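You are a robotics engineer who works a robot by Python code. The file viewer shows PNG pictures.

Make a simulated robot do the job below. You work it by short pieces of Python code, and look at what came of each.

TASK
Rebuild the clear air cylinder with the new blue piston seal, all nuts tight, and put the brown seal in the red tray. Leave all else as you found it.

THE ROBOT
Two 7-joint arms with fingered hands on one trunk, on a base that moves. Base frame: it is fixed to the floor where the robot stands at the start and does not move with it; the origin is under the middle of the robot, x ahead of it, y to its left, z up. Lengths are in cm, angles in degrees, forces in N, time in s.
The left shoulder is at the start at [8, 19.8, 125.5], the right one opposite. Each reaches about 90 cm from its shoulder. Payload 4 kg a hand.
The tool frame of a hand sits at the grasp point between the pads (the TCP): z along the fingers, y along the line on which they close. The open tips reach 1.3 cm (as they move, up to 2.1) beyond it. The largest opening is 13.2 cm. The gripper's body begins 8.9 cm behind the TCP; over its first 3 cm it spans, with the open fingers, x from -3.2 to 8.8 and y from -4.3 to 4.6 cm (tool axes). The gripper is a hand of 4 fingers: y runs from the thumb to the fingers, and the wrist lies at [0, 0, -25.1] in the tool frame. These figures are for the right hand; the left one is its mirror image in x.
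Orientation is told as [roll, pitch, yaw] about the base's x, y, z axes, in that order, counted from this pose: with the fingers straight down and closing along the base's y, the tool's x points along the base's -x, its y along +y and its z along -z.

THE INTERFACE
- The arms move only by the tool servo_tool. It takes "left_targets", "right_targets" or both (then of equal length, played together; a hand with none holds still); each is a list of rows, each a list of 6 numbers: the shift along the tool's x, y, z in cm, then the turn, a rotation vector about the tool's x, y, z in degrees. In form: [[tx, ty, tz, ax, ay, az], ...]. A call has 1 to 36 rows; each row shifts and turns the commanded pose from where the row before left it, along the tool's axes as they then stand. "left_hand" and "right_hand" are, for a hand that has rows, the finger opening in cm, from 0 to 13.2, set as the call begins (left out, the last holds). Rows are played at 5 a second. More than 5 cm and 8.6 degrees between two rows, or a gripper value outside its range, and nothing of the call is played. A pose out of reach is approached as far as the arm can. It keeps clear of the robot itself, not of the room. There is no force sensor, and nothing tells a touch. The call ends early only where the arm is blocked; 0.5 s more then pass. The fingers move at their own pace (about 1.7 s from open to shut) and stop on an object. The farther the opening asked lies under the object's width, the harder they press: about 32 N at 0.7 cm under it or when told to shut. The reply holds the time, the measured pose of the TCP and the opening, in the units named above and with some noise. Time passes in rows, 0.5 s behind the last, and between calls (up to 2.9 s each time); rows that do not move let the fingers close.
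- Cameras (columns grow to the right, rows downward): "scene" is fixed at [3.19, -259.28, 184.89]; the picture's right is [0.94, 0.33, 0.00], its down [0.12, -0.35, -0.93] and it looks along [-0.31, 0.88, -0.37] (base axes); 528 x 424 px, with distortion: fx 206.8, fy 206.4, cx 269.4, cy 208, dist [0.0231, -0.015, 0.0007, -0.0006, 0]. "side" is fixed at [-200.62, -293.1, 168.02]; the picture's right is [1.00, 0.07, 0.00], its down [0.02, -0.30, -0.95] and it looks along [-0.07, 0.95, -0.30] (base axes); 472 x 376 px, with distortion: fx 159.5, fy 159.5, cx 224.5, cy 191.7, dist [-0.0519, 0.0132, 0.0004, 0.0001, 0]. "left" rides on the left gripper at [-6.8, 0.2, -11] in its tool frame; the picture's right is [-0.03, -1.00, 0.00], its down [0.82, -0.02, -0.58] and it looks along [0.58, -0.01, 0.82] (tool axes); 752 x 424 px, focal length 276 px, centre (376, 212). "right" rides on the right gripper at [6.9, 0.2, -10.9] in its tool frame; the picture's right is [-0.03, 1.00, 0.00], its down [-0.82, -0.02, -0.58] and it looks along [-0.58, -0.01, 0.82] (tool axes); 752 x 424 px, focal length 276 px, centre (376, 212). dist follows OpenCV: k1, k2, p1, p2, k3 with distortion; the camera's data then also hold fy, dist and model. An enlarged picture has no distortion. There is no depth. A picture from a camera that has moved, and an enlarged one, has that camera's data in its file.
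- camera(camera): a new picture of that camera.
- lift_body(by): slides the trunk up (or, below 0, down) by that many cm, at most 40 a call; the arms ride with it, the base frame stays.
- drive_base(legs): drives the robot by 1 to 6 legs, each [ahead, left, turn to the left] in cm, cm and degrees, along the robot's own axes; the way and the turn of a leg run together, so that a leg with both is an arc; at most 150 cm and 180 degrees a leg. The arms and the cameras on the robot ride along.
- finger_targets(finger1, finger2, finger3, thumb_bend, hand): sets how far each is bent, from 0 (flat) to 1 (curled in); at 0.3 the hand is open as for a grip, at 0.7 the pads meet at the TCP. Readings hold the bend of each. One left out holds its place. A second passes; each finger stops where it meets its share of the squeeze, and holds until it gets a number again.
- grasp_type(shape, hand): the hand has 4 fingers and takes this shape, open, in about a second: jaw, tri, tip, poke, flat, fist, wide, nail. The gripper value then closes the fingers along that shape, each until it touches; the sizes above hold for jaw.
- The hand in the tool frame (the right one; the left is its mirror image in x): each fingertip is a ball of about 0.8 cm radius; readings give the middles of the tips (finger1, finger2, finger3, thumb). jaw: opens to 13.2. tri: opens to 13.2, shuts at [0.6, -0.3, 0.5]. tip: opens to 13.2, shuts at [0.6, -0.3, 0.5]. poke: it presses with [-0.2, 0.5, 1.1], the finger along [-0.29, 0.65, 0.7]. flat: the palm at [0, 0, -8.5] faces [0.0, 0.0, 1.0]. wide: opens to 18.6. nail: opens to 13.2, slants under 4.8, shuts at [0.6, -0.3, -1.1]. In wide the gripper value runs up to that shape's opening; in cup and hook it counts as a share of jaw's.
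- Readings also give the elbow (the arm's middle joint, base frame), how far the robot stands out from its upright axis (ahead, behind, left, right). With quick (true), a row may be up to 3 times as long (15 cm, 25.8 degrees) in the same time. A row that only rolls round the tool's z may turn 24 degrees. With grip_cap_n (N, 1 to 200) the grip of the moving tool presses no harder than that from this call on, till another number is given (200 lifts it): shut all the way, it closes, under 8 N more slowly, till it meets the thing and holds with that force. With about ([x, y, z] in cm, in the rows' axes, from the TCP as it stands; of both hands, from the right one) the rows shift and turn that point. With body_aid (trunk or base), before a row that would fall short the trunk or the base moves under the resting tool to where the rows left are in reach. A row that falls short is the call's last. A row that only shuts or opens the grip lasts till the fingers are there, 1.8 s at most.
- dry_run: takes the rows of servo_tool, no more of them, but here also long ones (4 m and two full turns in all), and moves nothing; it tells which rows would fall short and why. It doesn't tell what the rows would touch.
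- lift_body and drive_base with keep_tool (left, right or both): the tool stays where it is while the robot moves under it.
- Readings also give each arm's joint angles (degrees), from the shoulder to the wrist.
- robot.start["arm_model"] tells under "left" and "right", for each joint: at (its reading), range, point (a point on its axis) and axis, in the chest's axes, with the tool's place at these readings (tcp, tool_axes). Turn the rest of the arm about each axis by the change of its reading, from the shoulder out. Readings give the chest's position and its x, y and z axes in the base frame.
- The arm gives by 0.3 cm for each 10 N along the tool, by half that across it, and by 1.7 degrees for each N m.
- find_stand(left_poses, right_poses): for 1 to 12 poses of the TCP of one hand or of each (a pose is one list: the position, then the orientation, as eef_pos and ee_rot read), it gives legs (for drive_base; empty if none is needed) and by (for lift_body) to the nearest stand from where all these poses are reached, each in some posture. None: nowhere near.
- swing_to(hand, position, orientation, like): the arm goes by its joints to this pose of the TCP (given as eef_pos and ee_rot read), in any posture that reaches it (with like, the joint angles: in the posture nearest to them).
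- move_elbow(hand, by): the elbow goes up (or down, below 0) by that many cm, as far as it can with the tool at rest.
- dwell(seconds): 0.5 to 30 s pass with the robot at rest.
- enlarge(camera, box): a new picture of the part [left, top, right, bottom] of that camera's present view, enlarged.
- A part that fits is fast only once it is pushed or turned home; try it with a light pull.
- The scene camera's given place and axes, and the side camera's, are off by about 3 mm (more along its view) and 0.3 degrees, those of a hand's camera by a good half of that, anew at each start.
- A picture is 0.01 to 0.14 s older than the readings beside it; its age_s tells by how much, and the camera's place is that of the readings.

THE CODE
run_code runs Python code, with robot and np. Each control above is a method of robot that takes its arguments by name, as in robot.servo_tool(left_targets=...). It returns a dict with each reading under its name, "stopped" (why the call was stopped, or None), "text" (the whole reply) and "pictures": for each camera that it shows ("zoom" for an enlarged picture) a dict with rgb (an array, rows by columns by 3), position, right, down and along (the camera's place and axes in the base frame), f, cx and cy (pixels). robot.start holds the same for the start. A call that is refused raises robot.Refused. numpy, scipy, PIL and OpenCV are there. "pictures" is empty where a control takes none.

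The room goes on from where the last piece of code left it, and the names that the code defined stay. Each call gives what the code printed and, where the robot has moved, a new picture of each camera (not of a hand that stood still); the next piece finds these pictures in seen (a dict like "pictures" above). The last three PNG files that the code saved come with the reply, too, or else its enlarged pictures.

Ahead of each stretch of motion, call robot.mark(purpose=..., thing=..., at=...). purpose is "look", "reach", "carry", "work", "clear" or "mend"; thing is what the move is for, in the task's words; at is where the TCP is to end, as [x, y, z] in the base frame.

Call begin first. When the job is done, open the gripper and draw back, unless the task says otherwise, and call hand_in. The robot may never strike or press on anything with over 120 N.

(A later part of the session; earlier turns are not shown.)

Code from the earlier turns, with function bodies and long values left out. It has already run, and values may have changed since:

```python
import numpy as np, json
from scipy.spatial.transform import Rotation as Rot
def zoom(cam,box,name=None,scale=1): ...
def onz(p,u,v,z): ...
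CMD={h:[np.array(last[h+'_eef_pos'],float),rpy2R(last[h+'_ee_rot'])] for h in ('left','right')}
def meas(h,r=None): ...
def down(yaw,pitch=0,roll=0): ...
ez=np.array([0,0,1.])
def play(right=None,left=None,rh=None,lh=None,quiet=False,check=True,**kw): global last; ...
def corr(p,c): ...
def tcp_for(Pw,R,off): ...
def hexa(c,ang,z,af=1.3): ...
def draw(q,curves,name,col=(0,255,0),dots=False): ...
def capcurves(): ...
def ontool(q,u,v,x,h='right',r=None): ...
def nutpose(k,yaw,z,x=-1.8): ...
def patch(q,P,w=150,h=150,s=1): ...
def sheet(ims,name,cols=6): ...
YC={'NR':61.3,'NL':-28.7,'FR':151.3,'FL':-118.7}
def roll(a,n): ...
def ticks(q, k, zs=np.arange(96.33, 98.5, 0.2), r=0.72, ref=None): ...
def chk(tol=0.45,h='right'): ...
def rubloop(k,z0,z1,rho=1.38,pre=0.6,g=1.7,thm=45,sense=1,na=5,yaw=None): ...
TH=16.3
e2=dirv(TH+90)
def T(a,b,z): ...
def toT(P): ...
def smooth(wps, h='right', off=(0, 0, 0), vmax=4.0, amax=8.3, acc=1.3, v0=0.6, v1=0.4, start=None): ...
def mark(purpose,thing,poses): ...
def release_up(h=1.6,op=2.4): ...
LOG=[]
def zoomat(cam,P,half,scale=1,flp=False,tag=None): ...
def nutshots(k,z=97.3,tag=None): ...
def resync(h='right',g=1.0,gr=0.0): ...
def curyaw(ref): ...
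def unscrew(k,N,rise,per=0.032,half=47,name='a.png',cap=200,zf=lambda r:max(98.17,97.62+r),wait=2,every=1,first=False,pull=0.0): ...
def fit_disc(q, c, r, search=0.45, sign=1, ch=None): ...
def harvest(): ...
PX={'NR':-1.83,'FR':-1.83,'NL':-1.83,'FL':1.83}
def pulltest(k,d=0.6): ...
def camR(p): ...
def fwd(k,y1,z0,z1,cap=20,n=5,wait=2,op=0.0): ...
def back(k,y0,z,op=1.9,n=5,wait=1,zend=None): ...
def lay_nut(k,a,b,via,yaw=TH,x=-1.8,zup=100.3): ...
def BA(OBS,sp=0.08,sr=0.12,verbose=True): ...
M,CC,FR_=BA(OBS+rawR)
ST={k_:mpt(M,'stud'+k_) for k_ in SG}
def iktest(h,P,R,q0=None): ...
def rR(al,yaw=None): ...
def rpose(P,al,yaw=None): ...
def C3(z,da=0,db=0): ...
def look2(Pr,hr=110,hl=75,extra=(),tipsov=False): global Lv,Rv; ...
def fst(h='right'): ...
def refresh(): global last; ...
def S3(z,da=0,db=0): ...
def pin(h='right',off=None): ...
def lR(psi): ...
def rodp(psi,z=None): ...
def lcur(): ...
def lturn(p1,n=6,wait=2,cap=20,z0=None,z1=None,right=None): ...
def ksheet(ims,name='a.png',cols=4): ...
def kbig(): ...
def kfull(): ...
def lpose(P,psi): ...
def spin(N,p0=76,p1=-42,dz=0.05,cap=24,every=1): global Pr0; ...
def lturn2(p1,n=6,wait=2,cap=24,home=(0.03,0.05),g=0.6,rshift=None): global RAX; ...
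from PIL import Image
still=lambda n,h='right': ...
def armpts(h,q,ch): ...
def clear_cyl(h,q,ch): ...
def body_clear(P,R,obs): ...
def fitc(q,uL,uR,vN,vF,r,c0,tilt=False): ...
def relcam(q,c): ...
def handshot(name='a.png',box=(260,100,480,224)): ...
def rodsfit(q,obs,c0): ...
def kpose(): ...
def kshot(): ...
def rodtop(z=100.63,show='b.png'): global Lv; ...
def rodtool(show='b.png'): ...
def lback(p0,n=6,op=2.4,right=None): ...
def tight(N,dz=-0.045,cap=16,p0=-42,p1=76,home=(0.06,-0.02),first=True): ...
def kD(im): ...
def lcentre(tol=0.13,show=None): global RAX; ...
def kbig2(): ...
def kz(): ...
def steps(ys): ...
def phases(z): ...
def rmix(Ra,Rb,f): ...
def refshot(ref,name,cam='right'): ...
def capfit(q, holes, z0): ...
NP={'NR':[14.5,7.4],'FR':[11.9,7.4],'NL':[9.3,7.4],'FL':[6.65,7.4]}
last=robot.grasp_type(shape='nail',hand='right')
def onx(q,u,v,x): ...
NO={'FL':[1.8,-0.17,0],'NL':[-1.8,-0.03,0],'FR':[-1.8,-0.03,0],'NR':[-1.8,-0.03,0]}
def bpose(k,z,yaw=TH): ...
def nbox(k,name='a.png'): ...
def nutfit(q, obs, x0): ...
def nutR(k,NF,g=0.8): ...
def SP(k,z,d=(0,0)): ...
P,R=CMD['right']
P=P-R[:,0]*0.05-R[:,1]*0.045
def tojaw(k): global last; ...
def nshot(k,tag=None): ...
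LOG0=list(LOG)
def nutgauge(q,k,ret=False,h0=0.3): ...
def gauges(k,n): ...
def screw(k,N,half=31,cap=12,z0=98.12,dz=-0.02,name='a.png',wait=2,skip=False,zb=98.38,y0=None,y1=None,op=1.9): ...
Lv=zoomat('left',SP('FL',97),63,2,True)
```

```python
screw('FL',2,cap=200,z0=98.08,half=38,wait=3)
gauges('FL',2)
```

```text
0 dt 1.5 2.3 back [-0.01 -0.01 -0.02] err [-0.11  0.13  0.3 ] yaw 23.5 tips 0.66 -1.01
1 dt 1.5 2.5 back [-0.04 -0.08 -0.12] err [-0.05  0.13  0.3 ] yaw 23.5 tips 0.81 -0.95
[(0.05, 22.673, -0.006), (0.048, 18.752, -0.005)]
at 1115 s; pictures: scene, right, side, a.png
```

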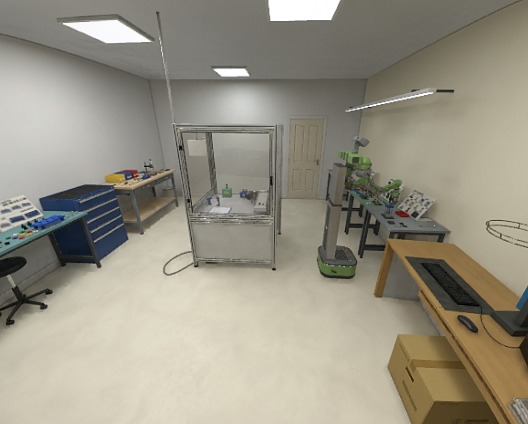

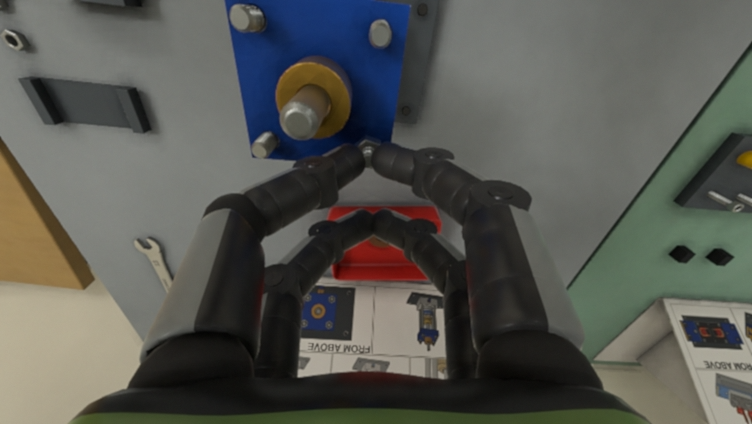

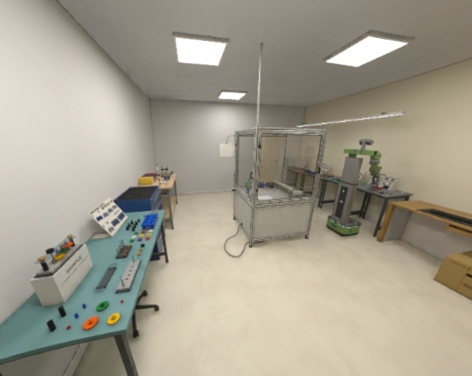

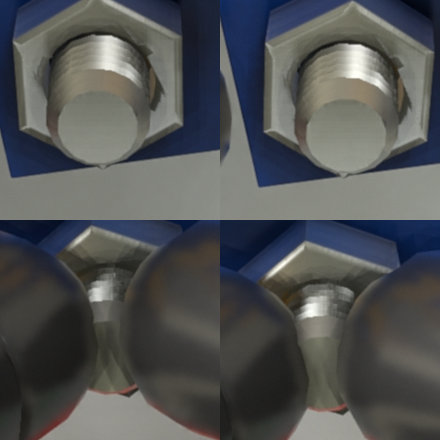

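```python
for l in LOG0[:5]: print(l[3]['t'],nutgauge(corr(l[2],CC['right']),'FL')[:2],l[3]['right_ee_rot'][2])
p=robot.camera(camera='left')['pictures']['left']; Image.fromarray(p['rgb'][::-1,::-1]).save('c.png')
z=zoom('left',[590,60,752,240],None,2); Image.fromarray(z['rgb'][::-1,::-1]).save('a.png')
```

```text
358.6 (0.062, 59.997) 16.5
362.8 (0.093, 33.176) 15.1
367.2 (0.115, 33.506) 15.3
371.2 (0.142, 22.343) 15.0
375.4 (0.15, 31.871) 15.0
at 1115 s; pictures: c.png, a.png
```

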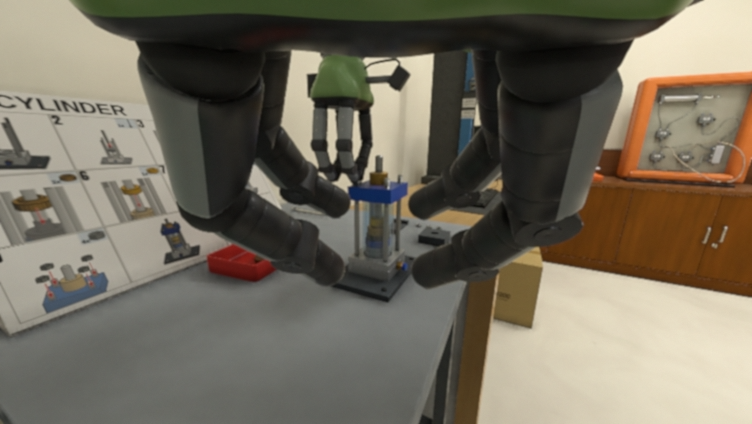

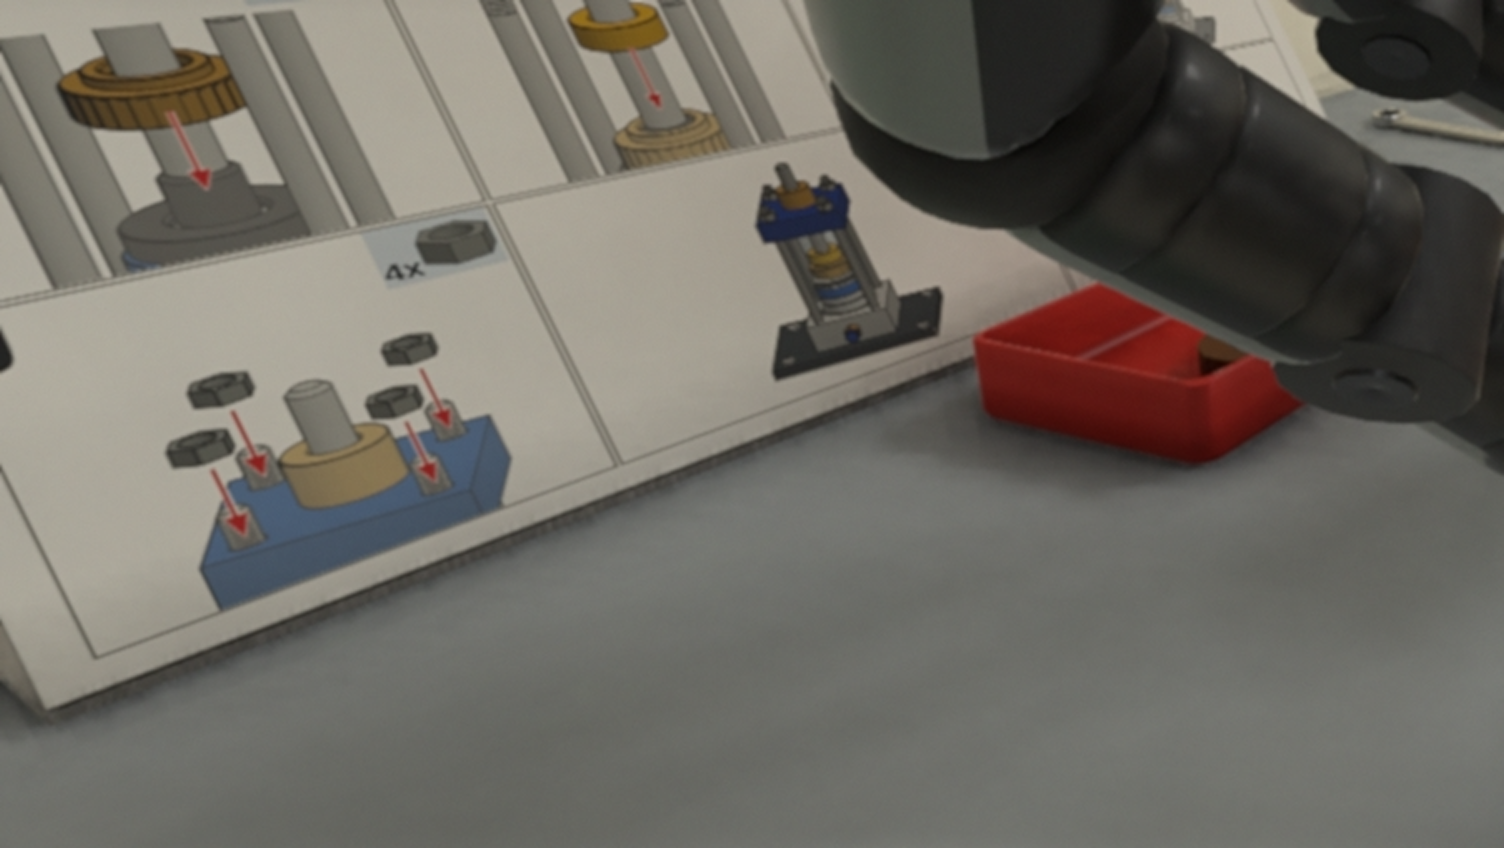

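```python
k='FL'
eb=back(k,YC[k]+36,98.38,n=4,zend=98.16)
Pn=np.r_[ST[k][:2],97.1]; q=zoomat('right',Pn,63,tag=k); gauges(k,1)
sheet([patch(corr(l[2],CC['right']),Pn,220,220,1.3) for l in LOG[-8:]],'a.png',4)
```

```text
[(0.051, 17.388, -0.002)]
at 1116 s; pictures: scene, right, side, a.png
```

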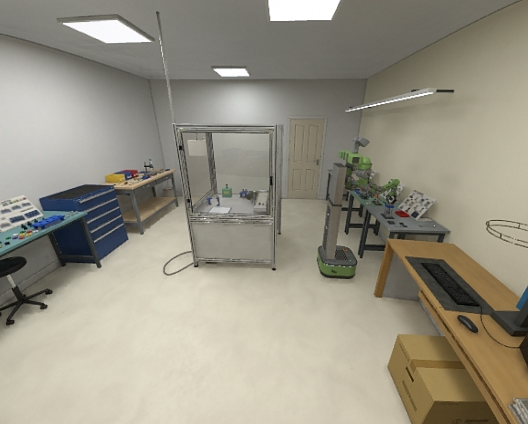

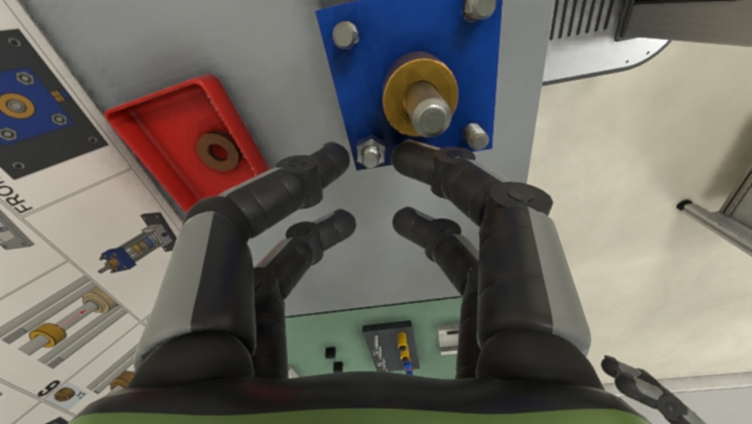

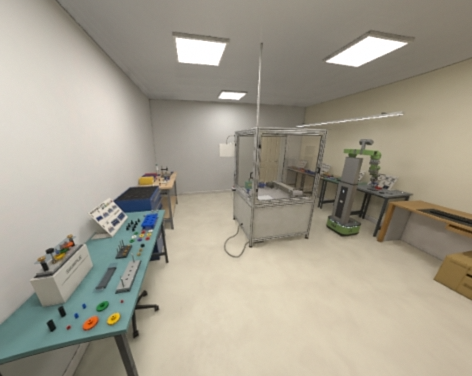

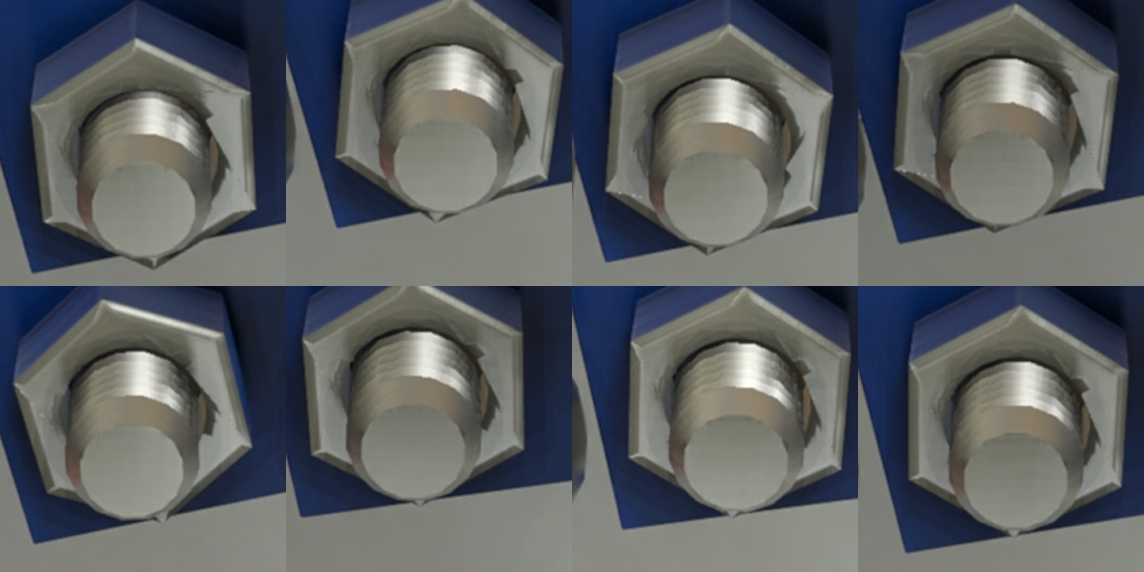

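```python
def tonail(k,yaw):
    global last
    y0=curyaw(YC[k]); n=max(2,int(np.ceil(abs(y0-YC[k])/20)))
    ps=[nutpose(k,y,zz,PX[k]) for y,zz in zip(np.linspace(y0,YC[k],n+1)[1:],np.linspace(98.5,98.9,n))]
    play(right=ps,rh=1.9,quick=True,quiet=True,check=False)
    last=robot.grasp_type(shape='nail',hand='right')
    play(right=still(1),rh=2.2,check=False,quiet=True)
    ps=[nutpose(k,y,zz,PX[k]) for y,zz in zip(np.linspace(YC[k],yaw,5)[1:],(98.2,97.4,96.85,96.55))]
    play(right=ps,quick=True,quiet=True,check=False)
robot.mark(purpose='work',thing='nut',at=[round(float(v),2) for v in nutpose(k,56,96.5,PX[k])[0]])
tonail(k,84); fst()
z=nbox(k)
Lv=zoomat('left',SP(k,97),63,2,True); draw(Lv,[],'b.png')
```

```text
open 2.27 bend [0.69, 0.69, 0.69, 0.53] tips [[1.81, 1.85, -1.1], [-1.78, 1.86, -1.08], [-1.82, -1.95, -1.13], [1.96, -1.92, -1.1]]
right t 1122.0 pos [64.38 12.63 96.53] rot [0.0, 0.0, 84.1] open 2.27 err [ 0.08 -0.03 -0.02] [0.  0.  0.1] q [-27.1, 31.0, 21.1, 53.0, 131.3, 132.5, 0.3]
at 1122 s; pictures: scene, right, side, a.png, b.png
```

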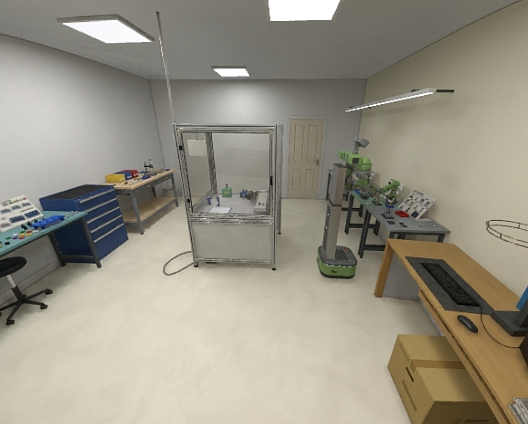

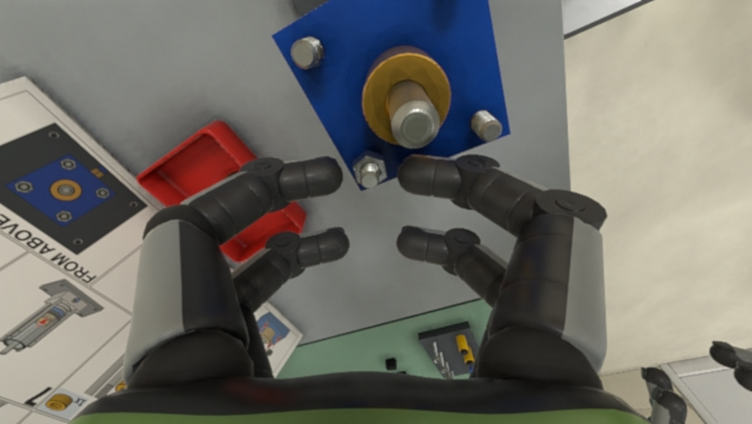

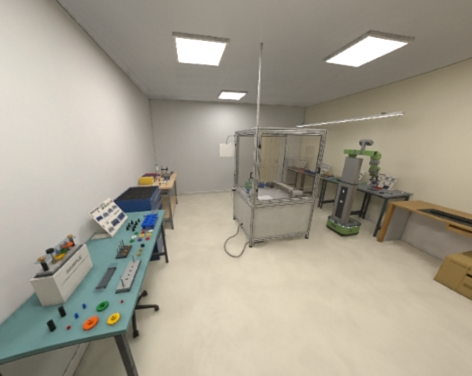

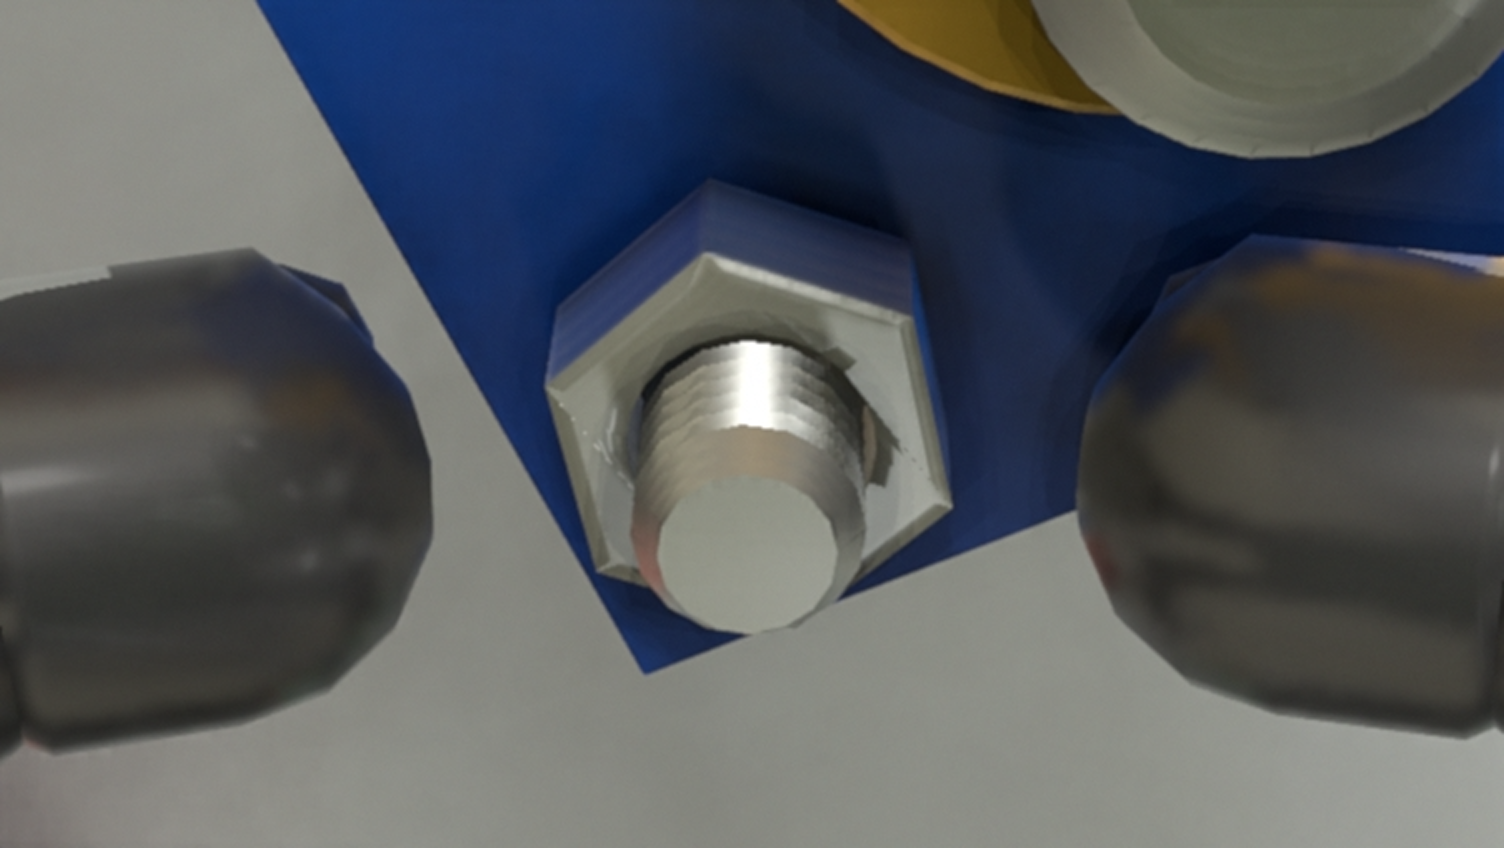

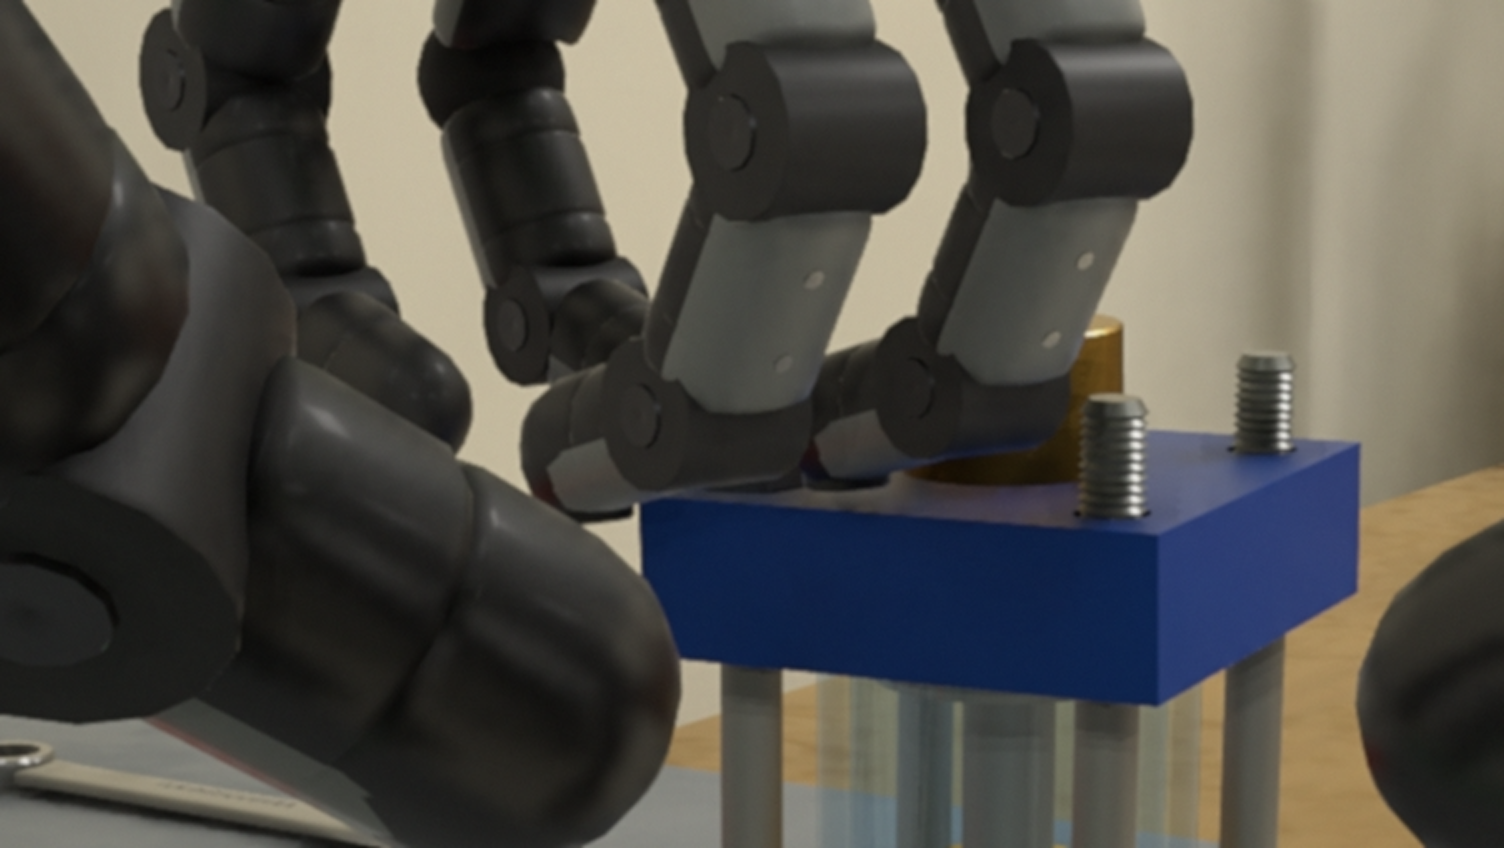

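```python
play(right=still(4),rh=0.0,grip_cap_n=200,check=False,quiet=True); fst()
za=nbox(k,'a.png')
play(right=[nutpose(k,y,96.52,PX[k]) for y in np.linspace(84,48,6)[1:]],check=False,quiet=True,quick=True); fst()
zb=nbox(k,'b.png')
print(nutgauge(zoomat('right',np.r_[ST[k][:2],97.1],63),k))
```

```text
open 0.28 bend [0.72, 0.76, 0.77, 0.58] tips [[1.81, 1.25, -1.11], [-1.84, 0.58, -1.28], [-1.8, -0.43, -1.2], [1.77, -1.11, -1.15]]
right t 1123.9 pos [64.47 12.77 96.56] rot [0.0, 0.0, 84.0] open 0.28 err [0.17 0.11 0.01] [0. 0. 0.] q [-27.1, 31.1, 21.2, 52.9, 131.2, 132.6, 0.3]
open 0.16 bend [0.72, 0.76, 0.77, 0.58] tips [[1.76, 1.36, -1.06], [-1.84, 0.58, -1.28], [-1.8, -0.43, -1.2], [1.77, -1.11, -1.15]]
right t 1125.3 pos [65.45 12.19 96.64] rot [-0.1, 0.5, 47.9] open 0.16 err [ 0.12 -0.01  0.12] [-0.44  0.26 -0.1 ] q [-26.0, 34.6, 16.2, 54.2, 130.6, 133.2, 34.8]
(0.051, 40.786, -0.007, 0.88, 1.553)
at 1125 s; pictures: scene, right, side, a.png, b.png
```

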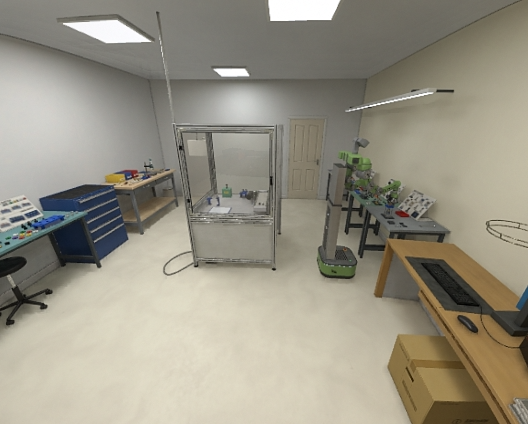

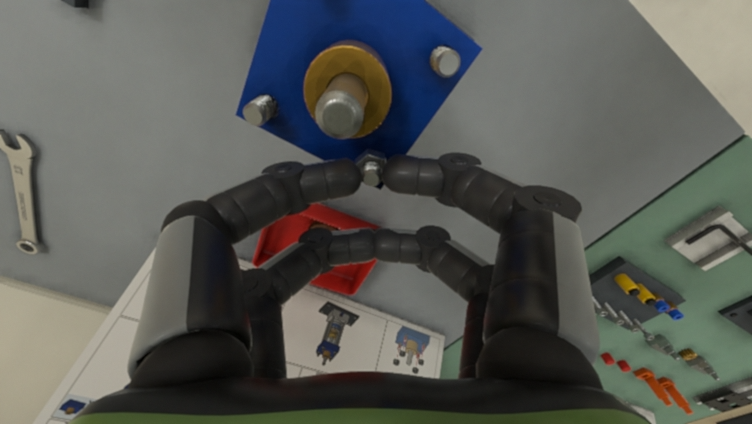

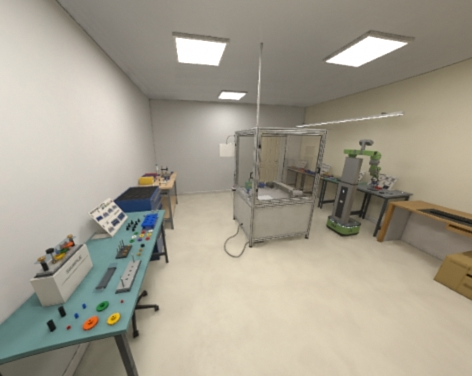

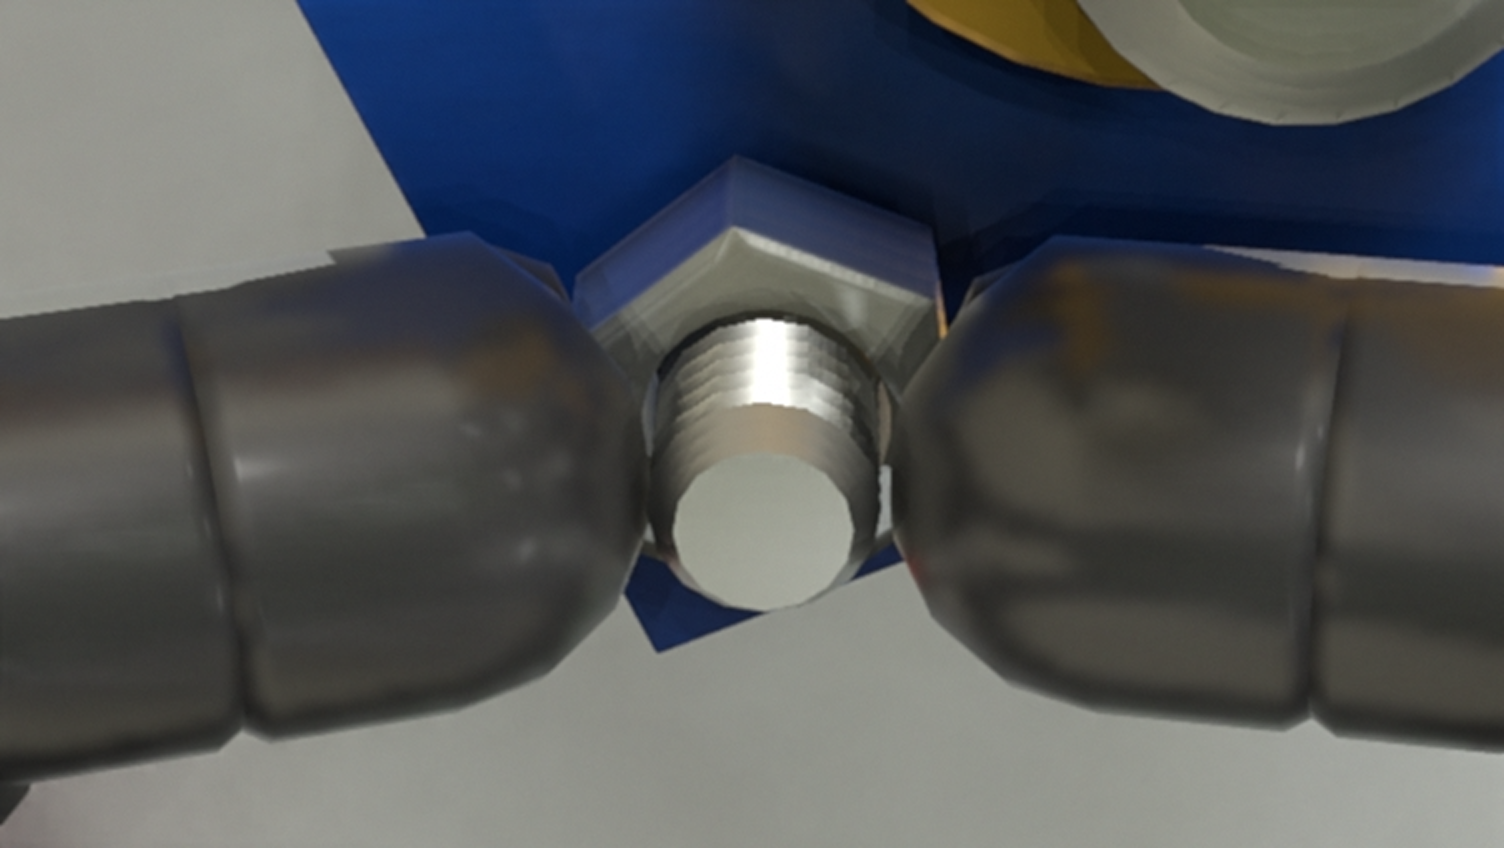

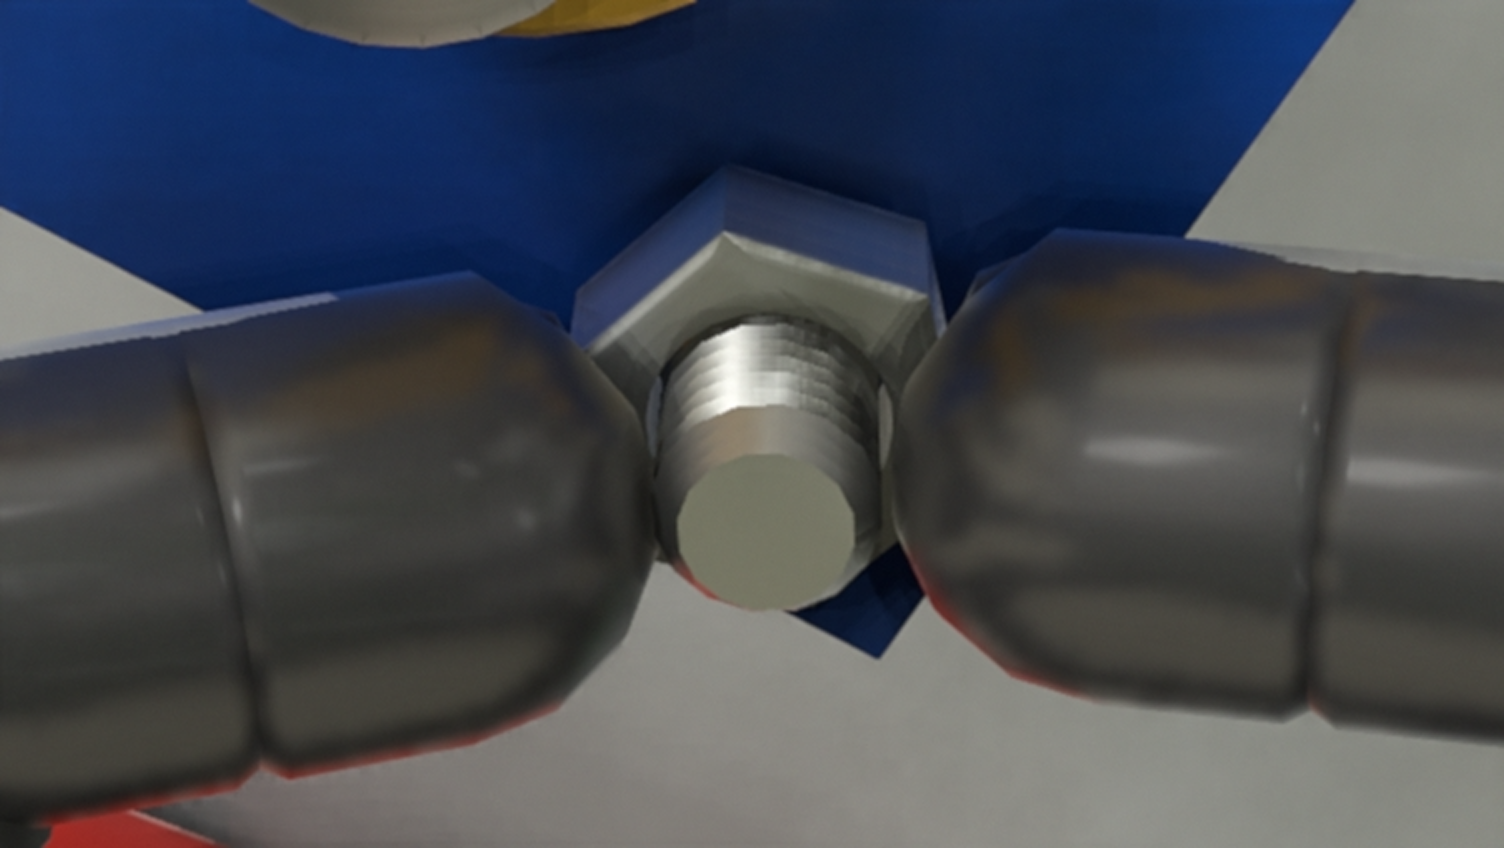

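```python
def nph(k):
    q=zoomat('right',np.r_[ST[k][:2],97.1],63); NQ.append(q); return q
NQ=[]
def nturn(k,y1,z=96.52,step=7.5,wait=0,**kw):
    y0=curyaw(YC[k]); n=max(1,int(np.ceil(abs(y1-y0)/step)))
    play(right=still(wait)+[nutpose(k,y,z,PX[k]) for y in np.linspace(y0,y1,n+1)[1:]],check=False,quiet=True,quick=True,**kw)
    f=np.array(last['right_fingertips']); i_,j_=(1,2) if PX[k]<0 else (0,3)
    e=chk(0.6); print('yaw',last['right_ee_rot'],'err',e.round(2),'tips',f[i_],f[j_])
nturn(k,35); nph(k)
nturn(k,88,z=96.56,step=18,wait=1,rh=2.2); resync(g=0.45); nph(k)
nturn(k,50,wait=4,rh=0.0,grip_cap_n=200); nph(k)
for q in NQ: print(nutgauge(q,k))
sheet([patch(q,np.r_[ST[k][:2],97.1],300,300,1.5) for q in NQ],'a.png')
```

```text
yaw [-0.1, 0.4, 35.3] err [ 0.05 -0.01  0.19] tips [ 1.76  1.36 -1.06] [ 1.84 -1.18 -0.98]
yaw [0.2, 0.2, 88.0] err [ 0.1   0.13 -0.1 ] tips [ 1.71  1.85 -1.09] [ 1.93 -2.02 -1.16]
yaw [0.0, 0.0, 50.2] err [-0.02 -0.05  0.12] tips [ 1.83  1.21 -1.14] [ 1.9  -1.12 -1.08]
(0.056, 33.645, -0.003, 0.845, 1.525)
(0.116, 36.586, -0.001, 0.977, 1.427)
(0.076, 35.646, 0.016, 0.907, 1.535)
at 1131 s; pictures: scene, side, a.png
```

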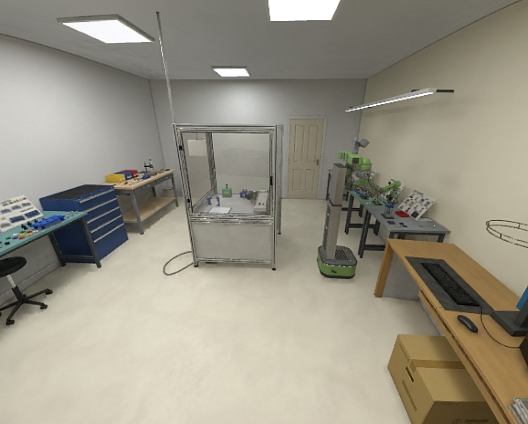

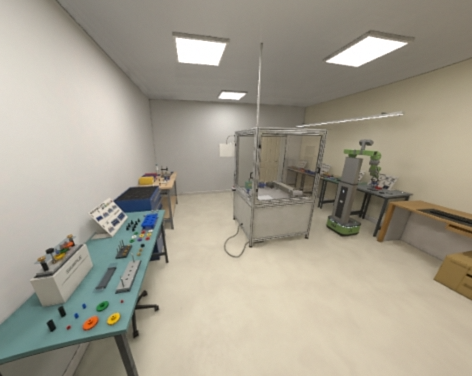

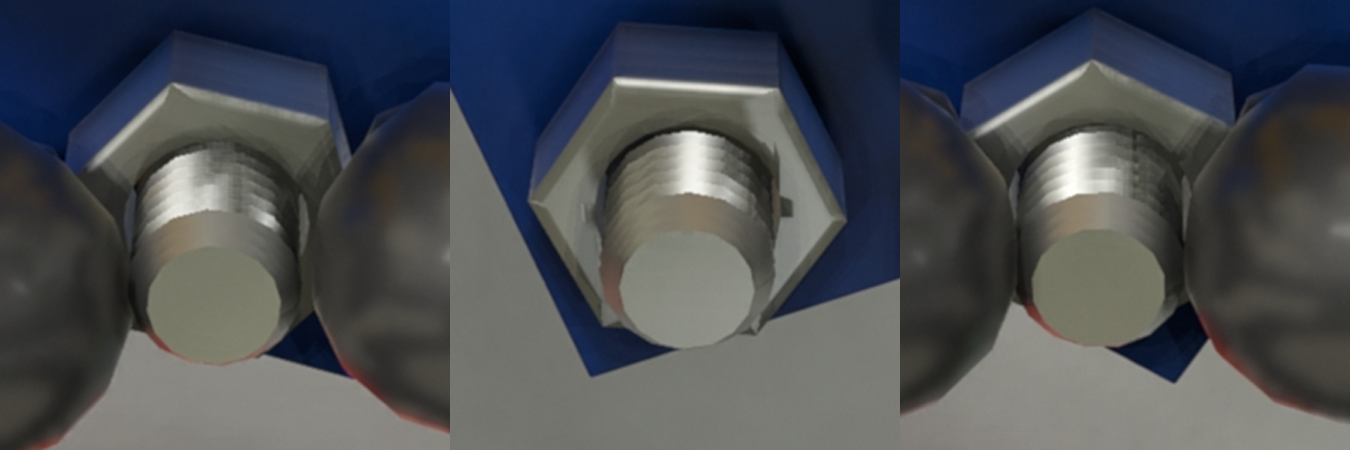

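```python
NQ=[]
nturn(k,42); nph(k)
nturn(k,34); nph(k)
for q in NQ: print(nutgauge(q,k))
sheet([patch(q,np.r_[ST[k][:2],97.1],300,300,1.5) for q in NQ],'a.png')
```

```text
yaw [-0.2, 0.3, 42.5] err [0.08 0.11 0.16] tips [ 1.83  1.21 -1.14] [ 1.9  -1.12 -1.08]
yaw [-0.1, 0.1, 34.4] err [-0.04  0.03  0.16] tips [ 1.83  1.23 -1.  ] [ 1.77 -1.18 -1.11]
(0.102, 31.338, -0.04, 0.827, 1.529)
(0.048, 29.753, 0.021, 0.864, 1.459)
at 1133 s; pictures: scene, right, side, a.png
```

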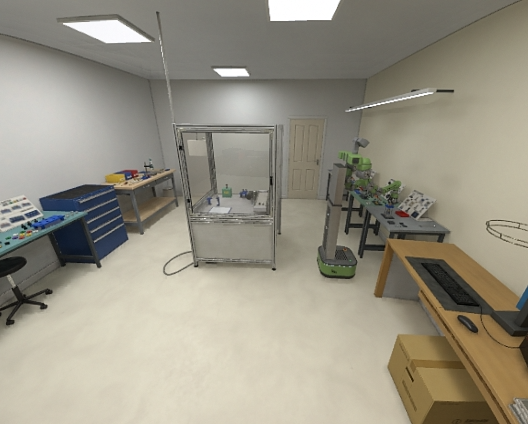

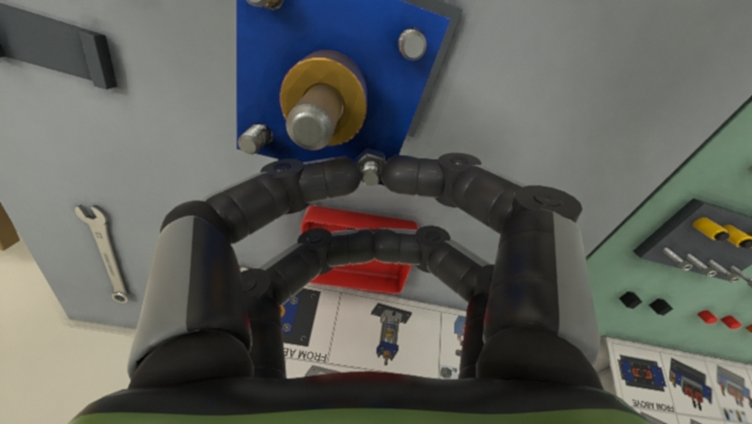

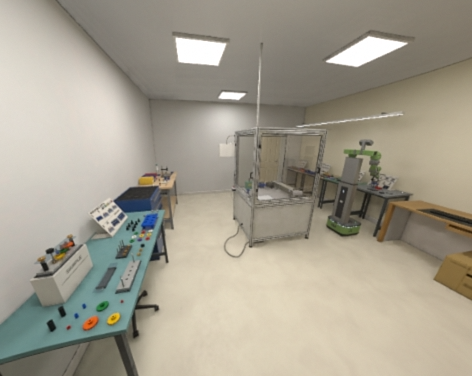

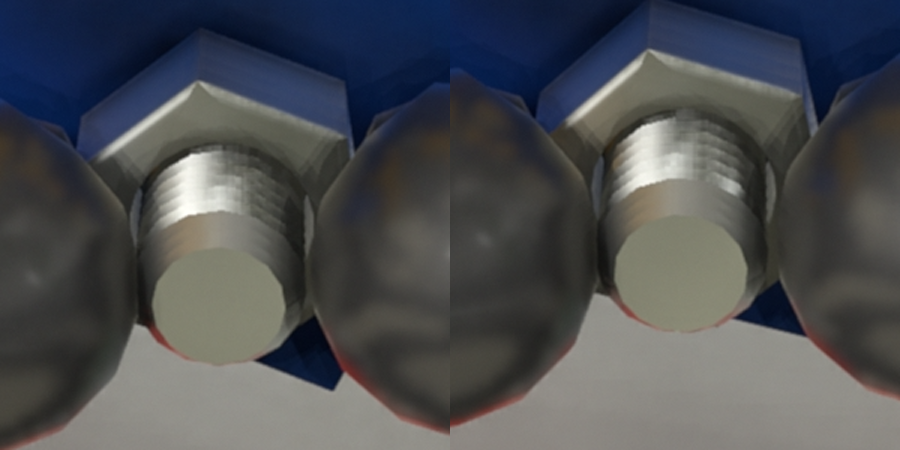

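```python
def fetch(kprev,k,yaw=TH,zh=83.0):
    P,R=CMD['right']; off=NO[k]; Q=P+R@off; RN=down(yaw)
    pr=[(P,R),(P+ez*0.25,R)]
    pr+=smooth([(np.r_[Q[:2],100.2],R),(np.r_[Q[:2],102.6]-e2*1.2,rmix(R,RN,.08)),(T(NP[k][0]*0.5+toT(Q)[0]*0.5,20,101.5),rmix(R,RN,.55)),(T(NP[k][0],9,91),rmix(R,RN,.95)),(T(*NP[k],86),RN),(T(*NP[k],zh),RN)],off=off,start=pr[-1],amax=11)
    print([tuple(toT(P).round(1).tolist()) for P,R in pr])
    robot.mark(purpose='reach',thing='nut',at=[round(float(v),2) for v in bpose(k,81.7,yaw)[0]])
    play(right=pr,rh=2.2,quick=True,quiet=True); fst()
fetch('FL','NL')
k='NL'
Rv=zoomat('right',T(*NP[k],82.6),80,2); draw(Rv,[hexa(T(*NP[j],0),TH,82.28) for j in ('NL','FR')],'a.png')
```

```text
[(16.9, 37.6, 96.5), (16.9, 37.6, 96.8), (16.9, 37.6, 97.9), (16.9, 37.6, 100.3), (16.7, 35.7, 102.6), (15.7, 32.1, 102.5), (14.6, 28.4, 102.3), (13.6, 24.8, 102.0), (12.5, 21.1, 101.7), (11.3, 17.6, 100.8), (10.1, 14.7, 98.8), (8.8, 12.2, 96.2), (7.8, 10.1, 93.2), (7.3, 8.6, 90.0), (7.3, 7.6, 87.3), (7.4, 7.5, 85.2), (7.4, 7.5, 83.7), (7.4, 7.5, 83.0)]
open 2.12 bend [0.69, 0.7, 0.69, 0.53] tips [[1.79, 1.82, -0.99], [-1.91, 1.78, -1.15], [-1.67, -1.88, -1.1], [1.8, -1.96, -1.11]]
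right t 1138.6 pos [ 64.85 -19.78  83.13] rot [-0.1, 0.0, 16.4] open 2.12 err [-0.13 -0.02  0.13] [-0.1  -0.03  0.1 ] q [9.0, 2.8, 17.4, 77.2, 139.0, 120.2, 39.6]
at 1139 s; pictures: scene, right, side, a.png
```

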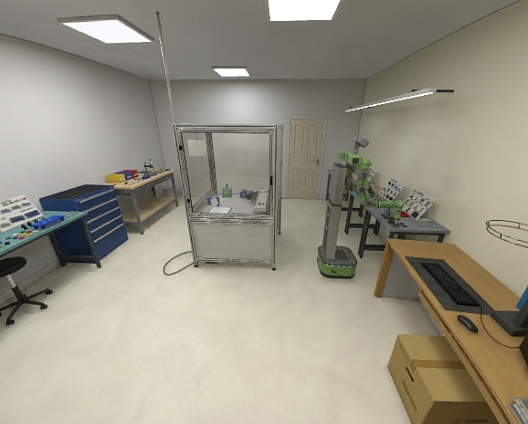

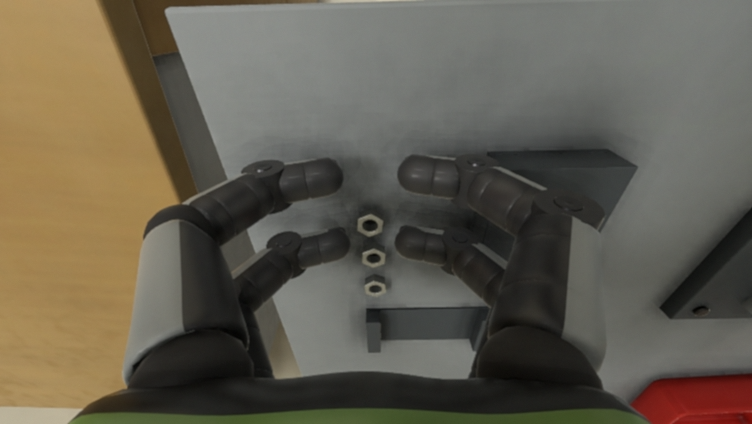

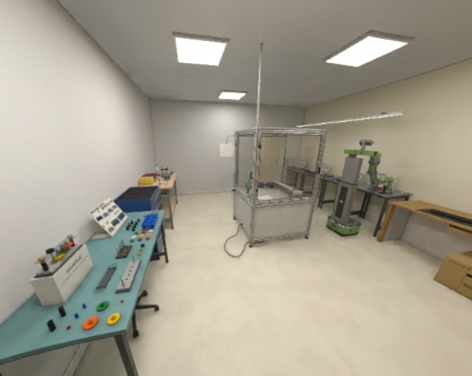

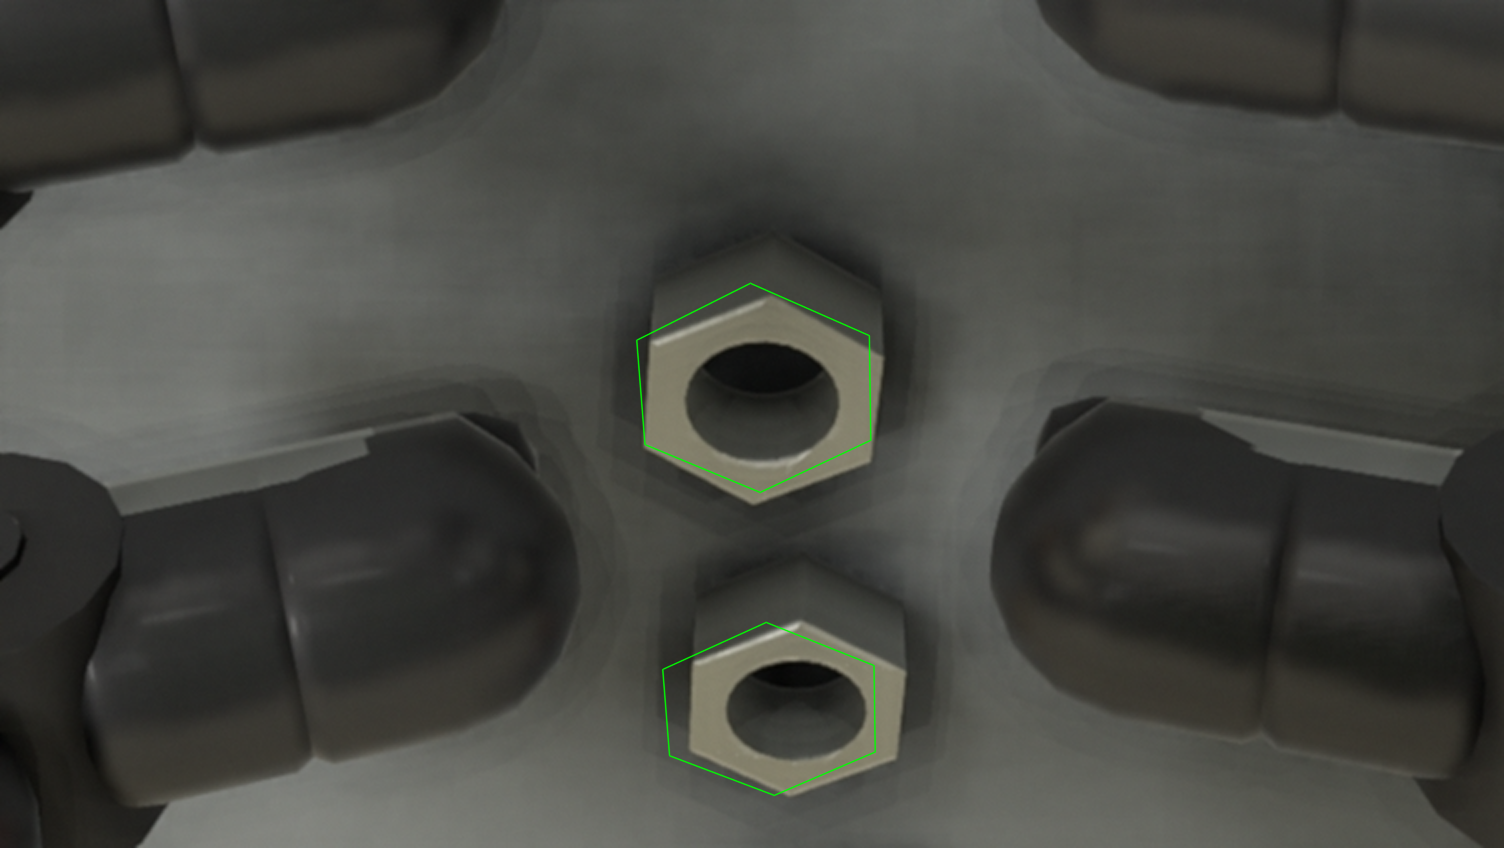

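```python
def pick(k,uv,mid,dyaw=0,z=81.72):
    global P,R
    P,R=meas('right'); t=R.T@(onz(Rv,*uv,82.28)-P); m=onx(Rv,*mid,NO[k][0]); print('nut',t.round(2),'mid',m.round(2))
    dl=np.r_[t[:2]-m[:2],0]; Pc,Rc=CMD['right']; Q=Pc+Rc@np.array(NO[k])+R@dl
    Rn=Rot.from_euler('z',dyaw,degrees=True).as_matrix()@Rc
    play(right=[(tcp_for(np.r_[Q[:2],zz],Rn,NO[k]),Rn) for zz in (82.55,82.15,81.88,z)],check=False,quiet=True); fst()
    play(right=still(1),rh=0.0,grip_cap_n=5,check=False,quiet=True); fst()
pick(k,(762,403),(785.5,578),dyaw=-3)
z=nbox(k)
```

```text
nut [-2.02 -0.01  0.85] mid [-1.8   0.14 -0.87]
open 2.12 bend [0.69, 0.7, 0.69, 0.53] tips [[1.79, 1.82, -0.99], [-1.91, 1.78, -1.15], [-1.67, -1.88, -1.1], [1.8, -1.96, -1.11]]
right t 1139.8 pos [ 65.24 -19.66  81.8 ] rot [0.1, 0.0, 13.4] open 2.12 err [0.04 0.09 0.08] [0.1  0.02 0.1 ] q [9.0, 4.4, 15.4, 75.3, 140.9, 116.9, 44.4]
open 0.29 bend [0.76, 0.73, 0.72, 0.61] tips [[1.83, 0.35, -1.12], [-1.81, 1.26, -1.15], [-1.84, -1.3, -1.08], [1.79, -0.8, -1.13]]
right t 1141.3 pos [ 65.23 -19.66  81.8 ] rot [0.1, 0.0, 13.4] open 0.29 err [0.03 0.09 0.08] [0.1  0.02 0.1 ] q [9.0, 4.4, 15.4, 75.4, 140.8, 116.9, 44.4]
at 1141 s; pictures: scene, right, side, a.png
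```

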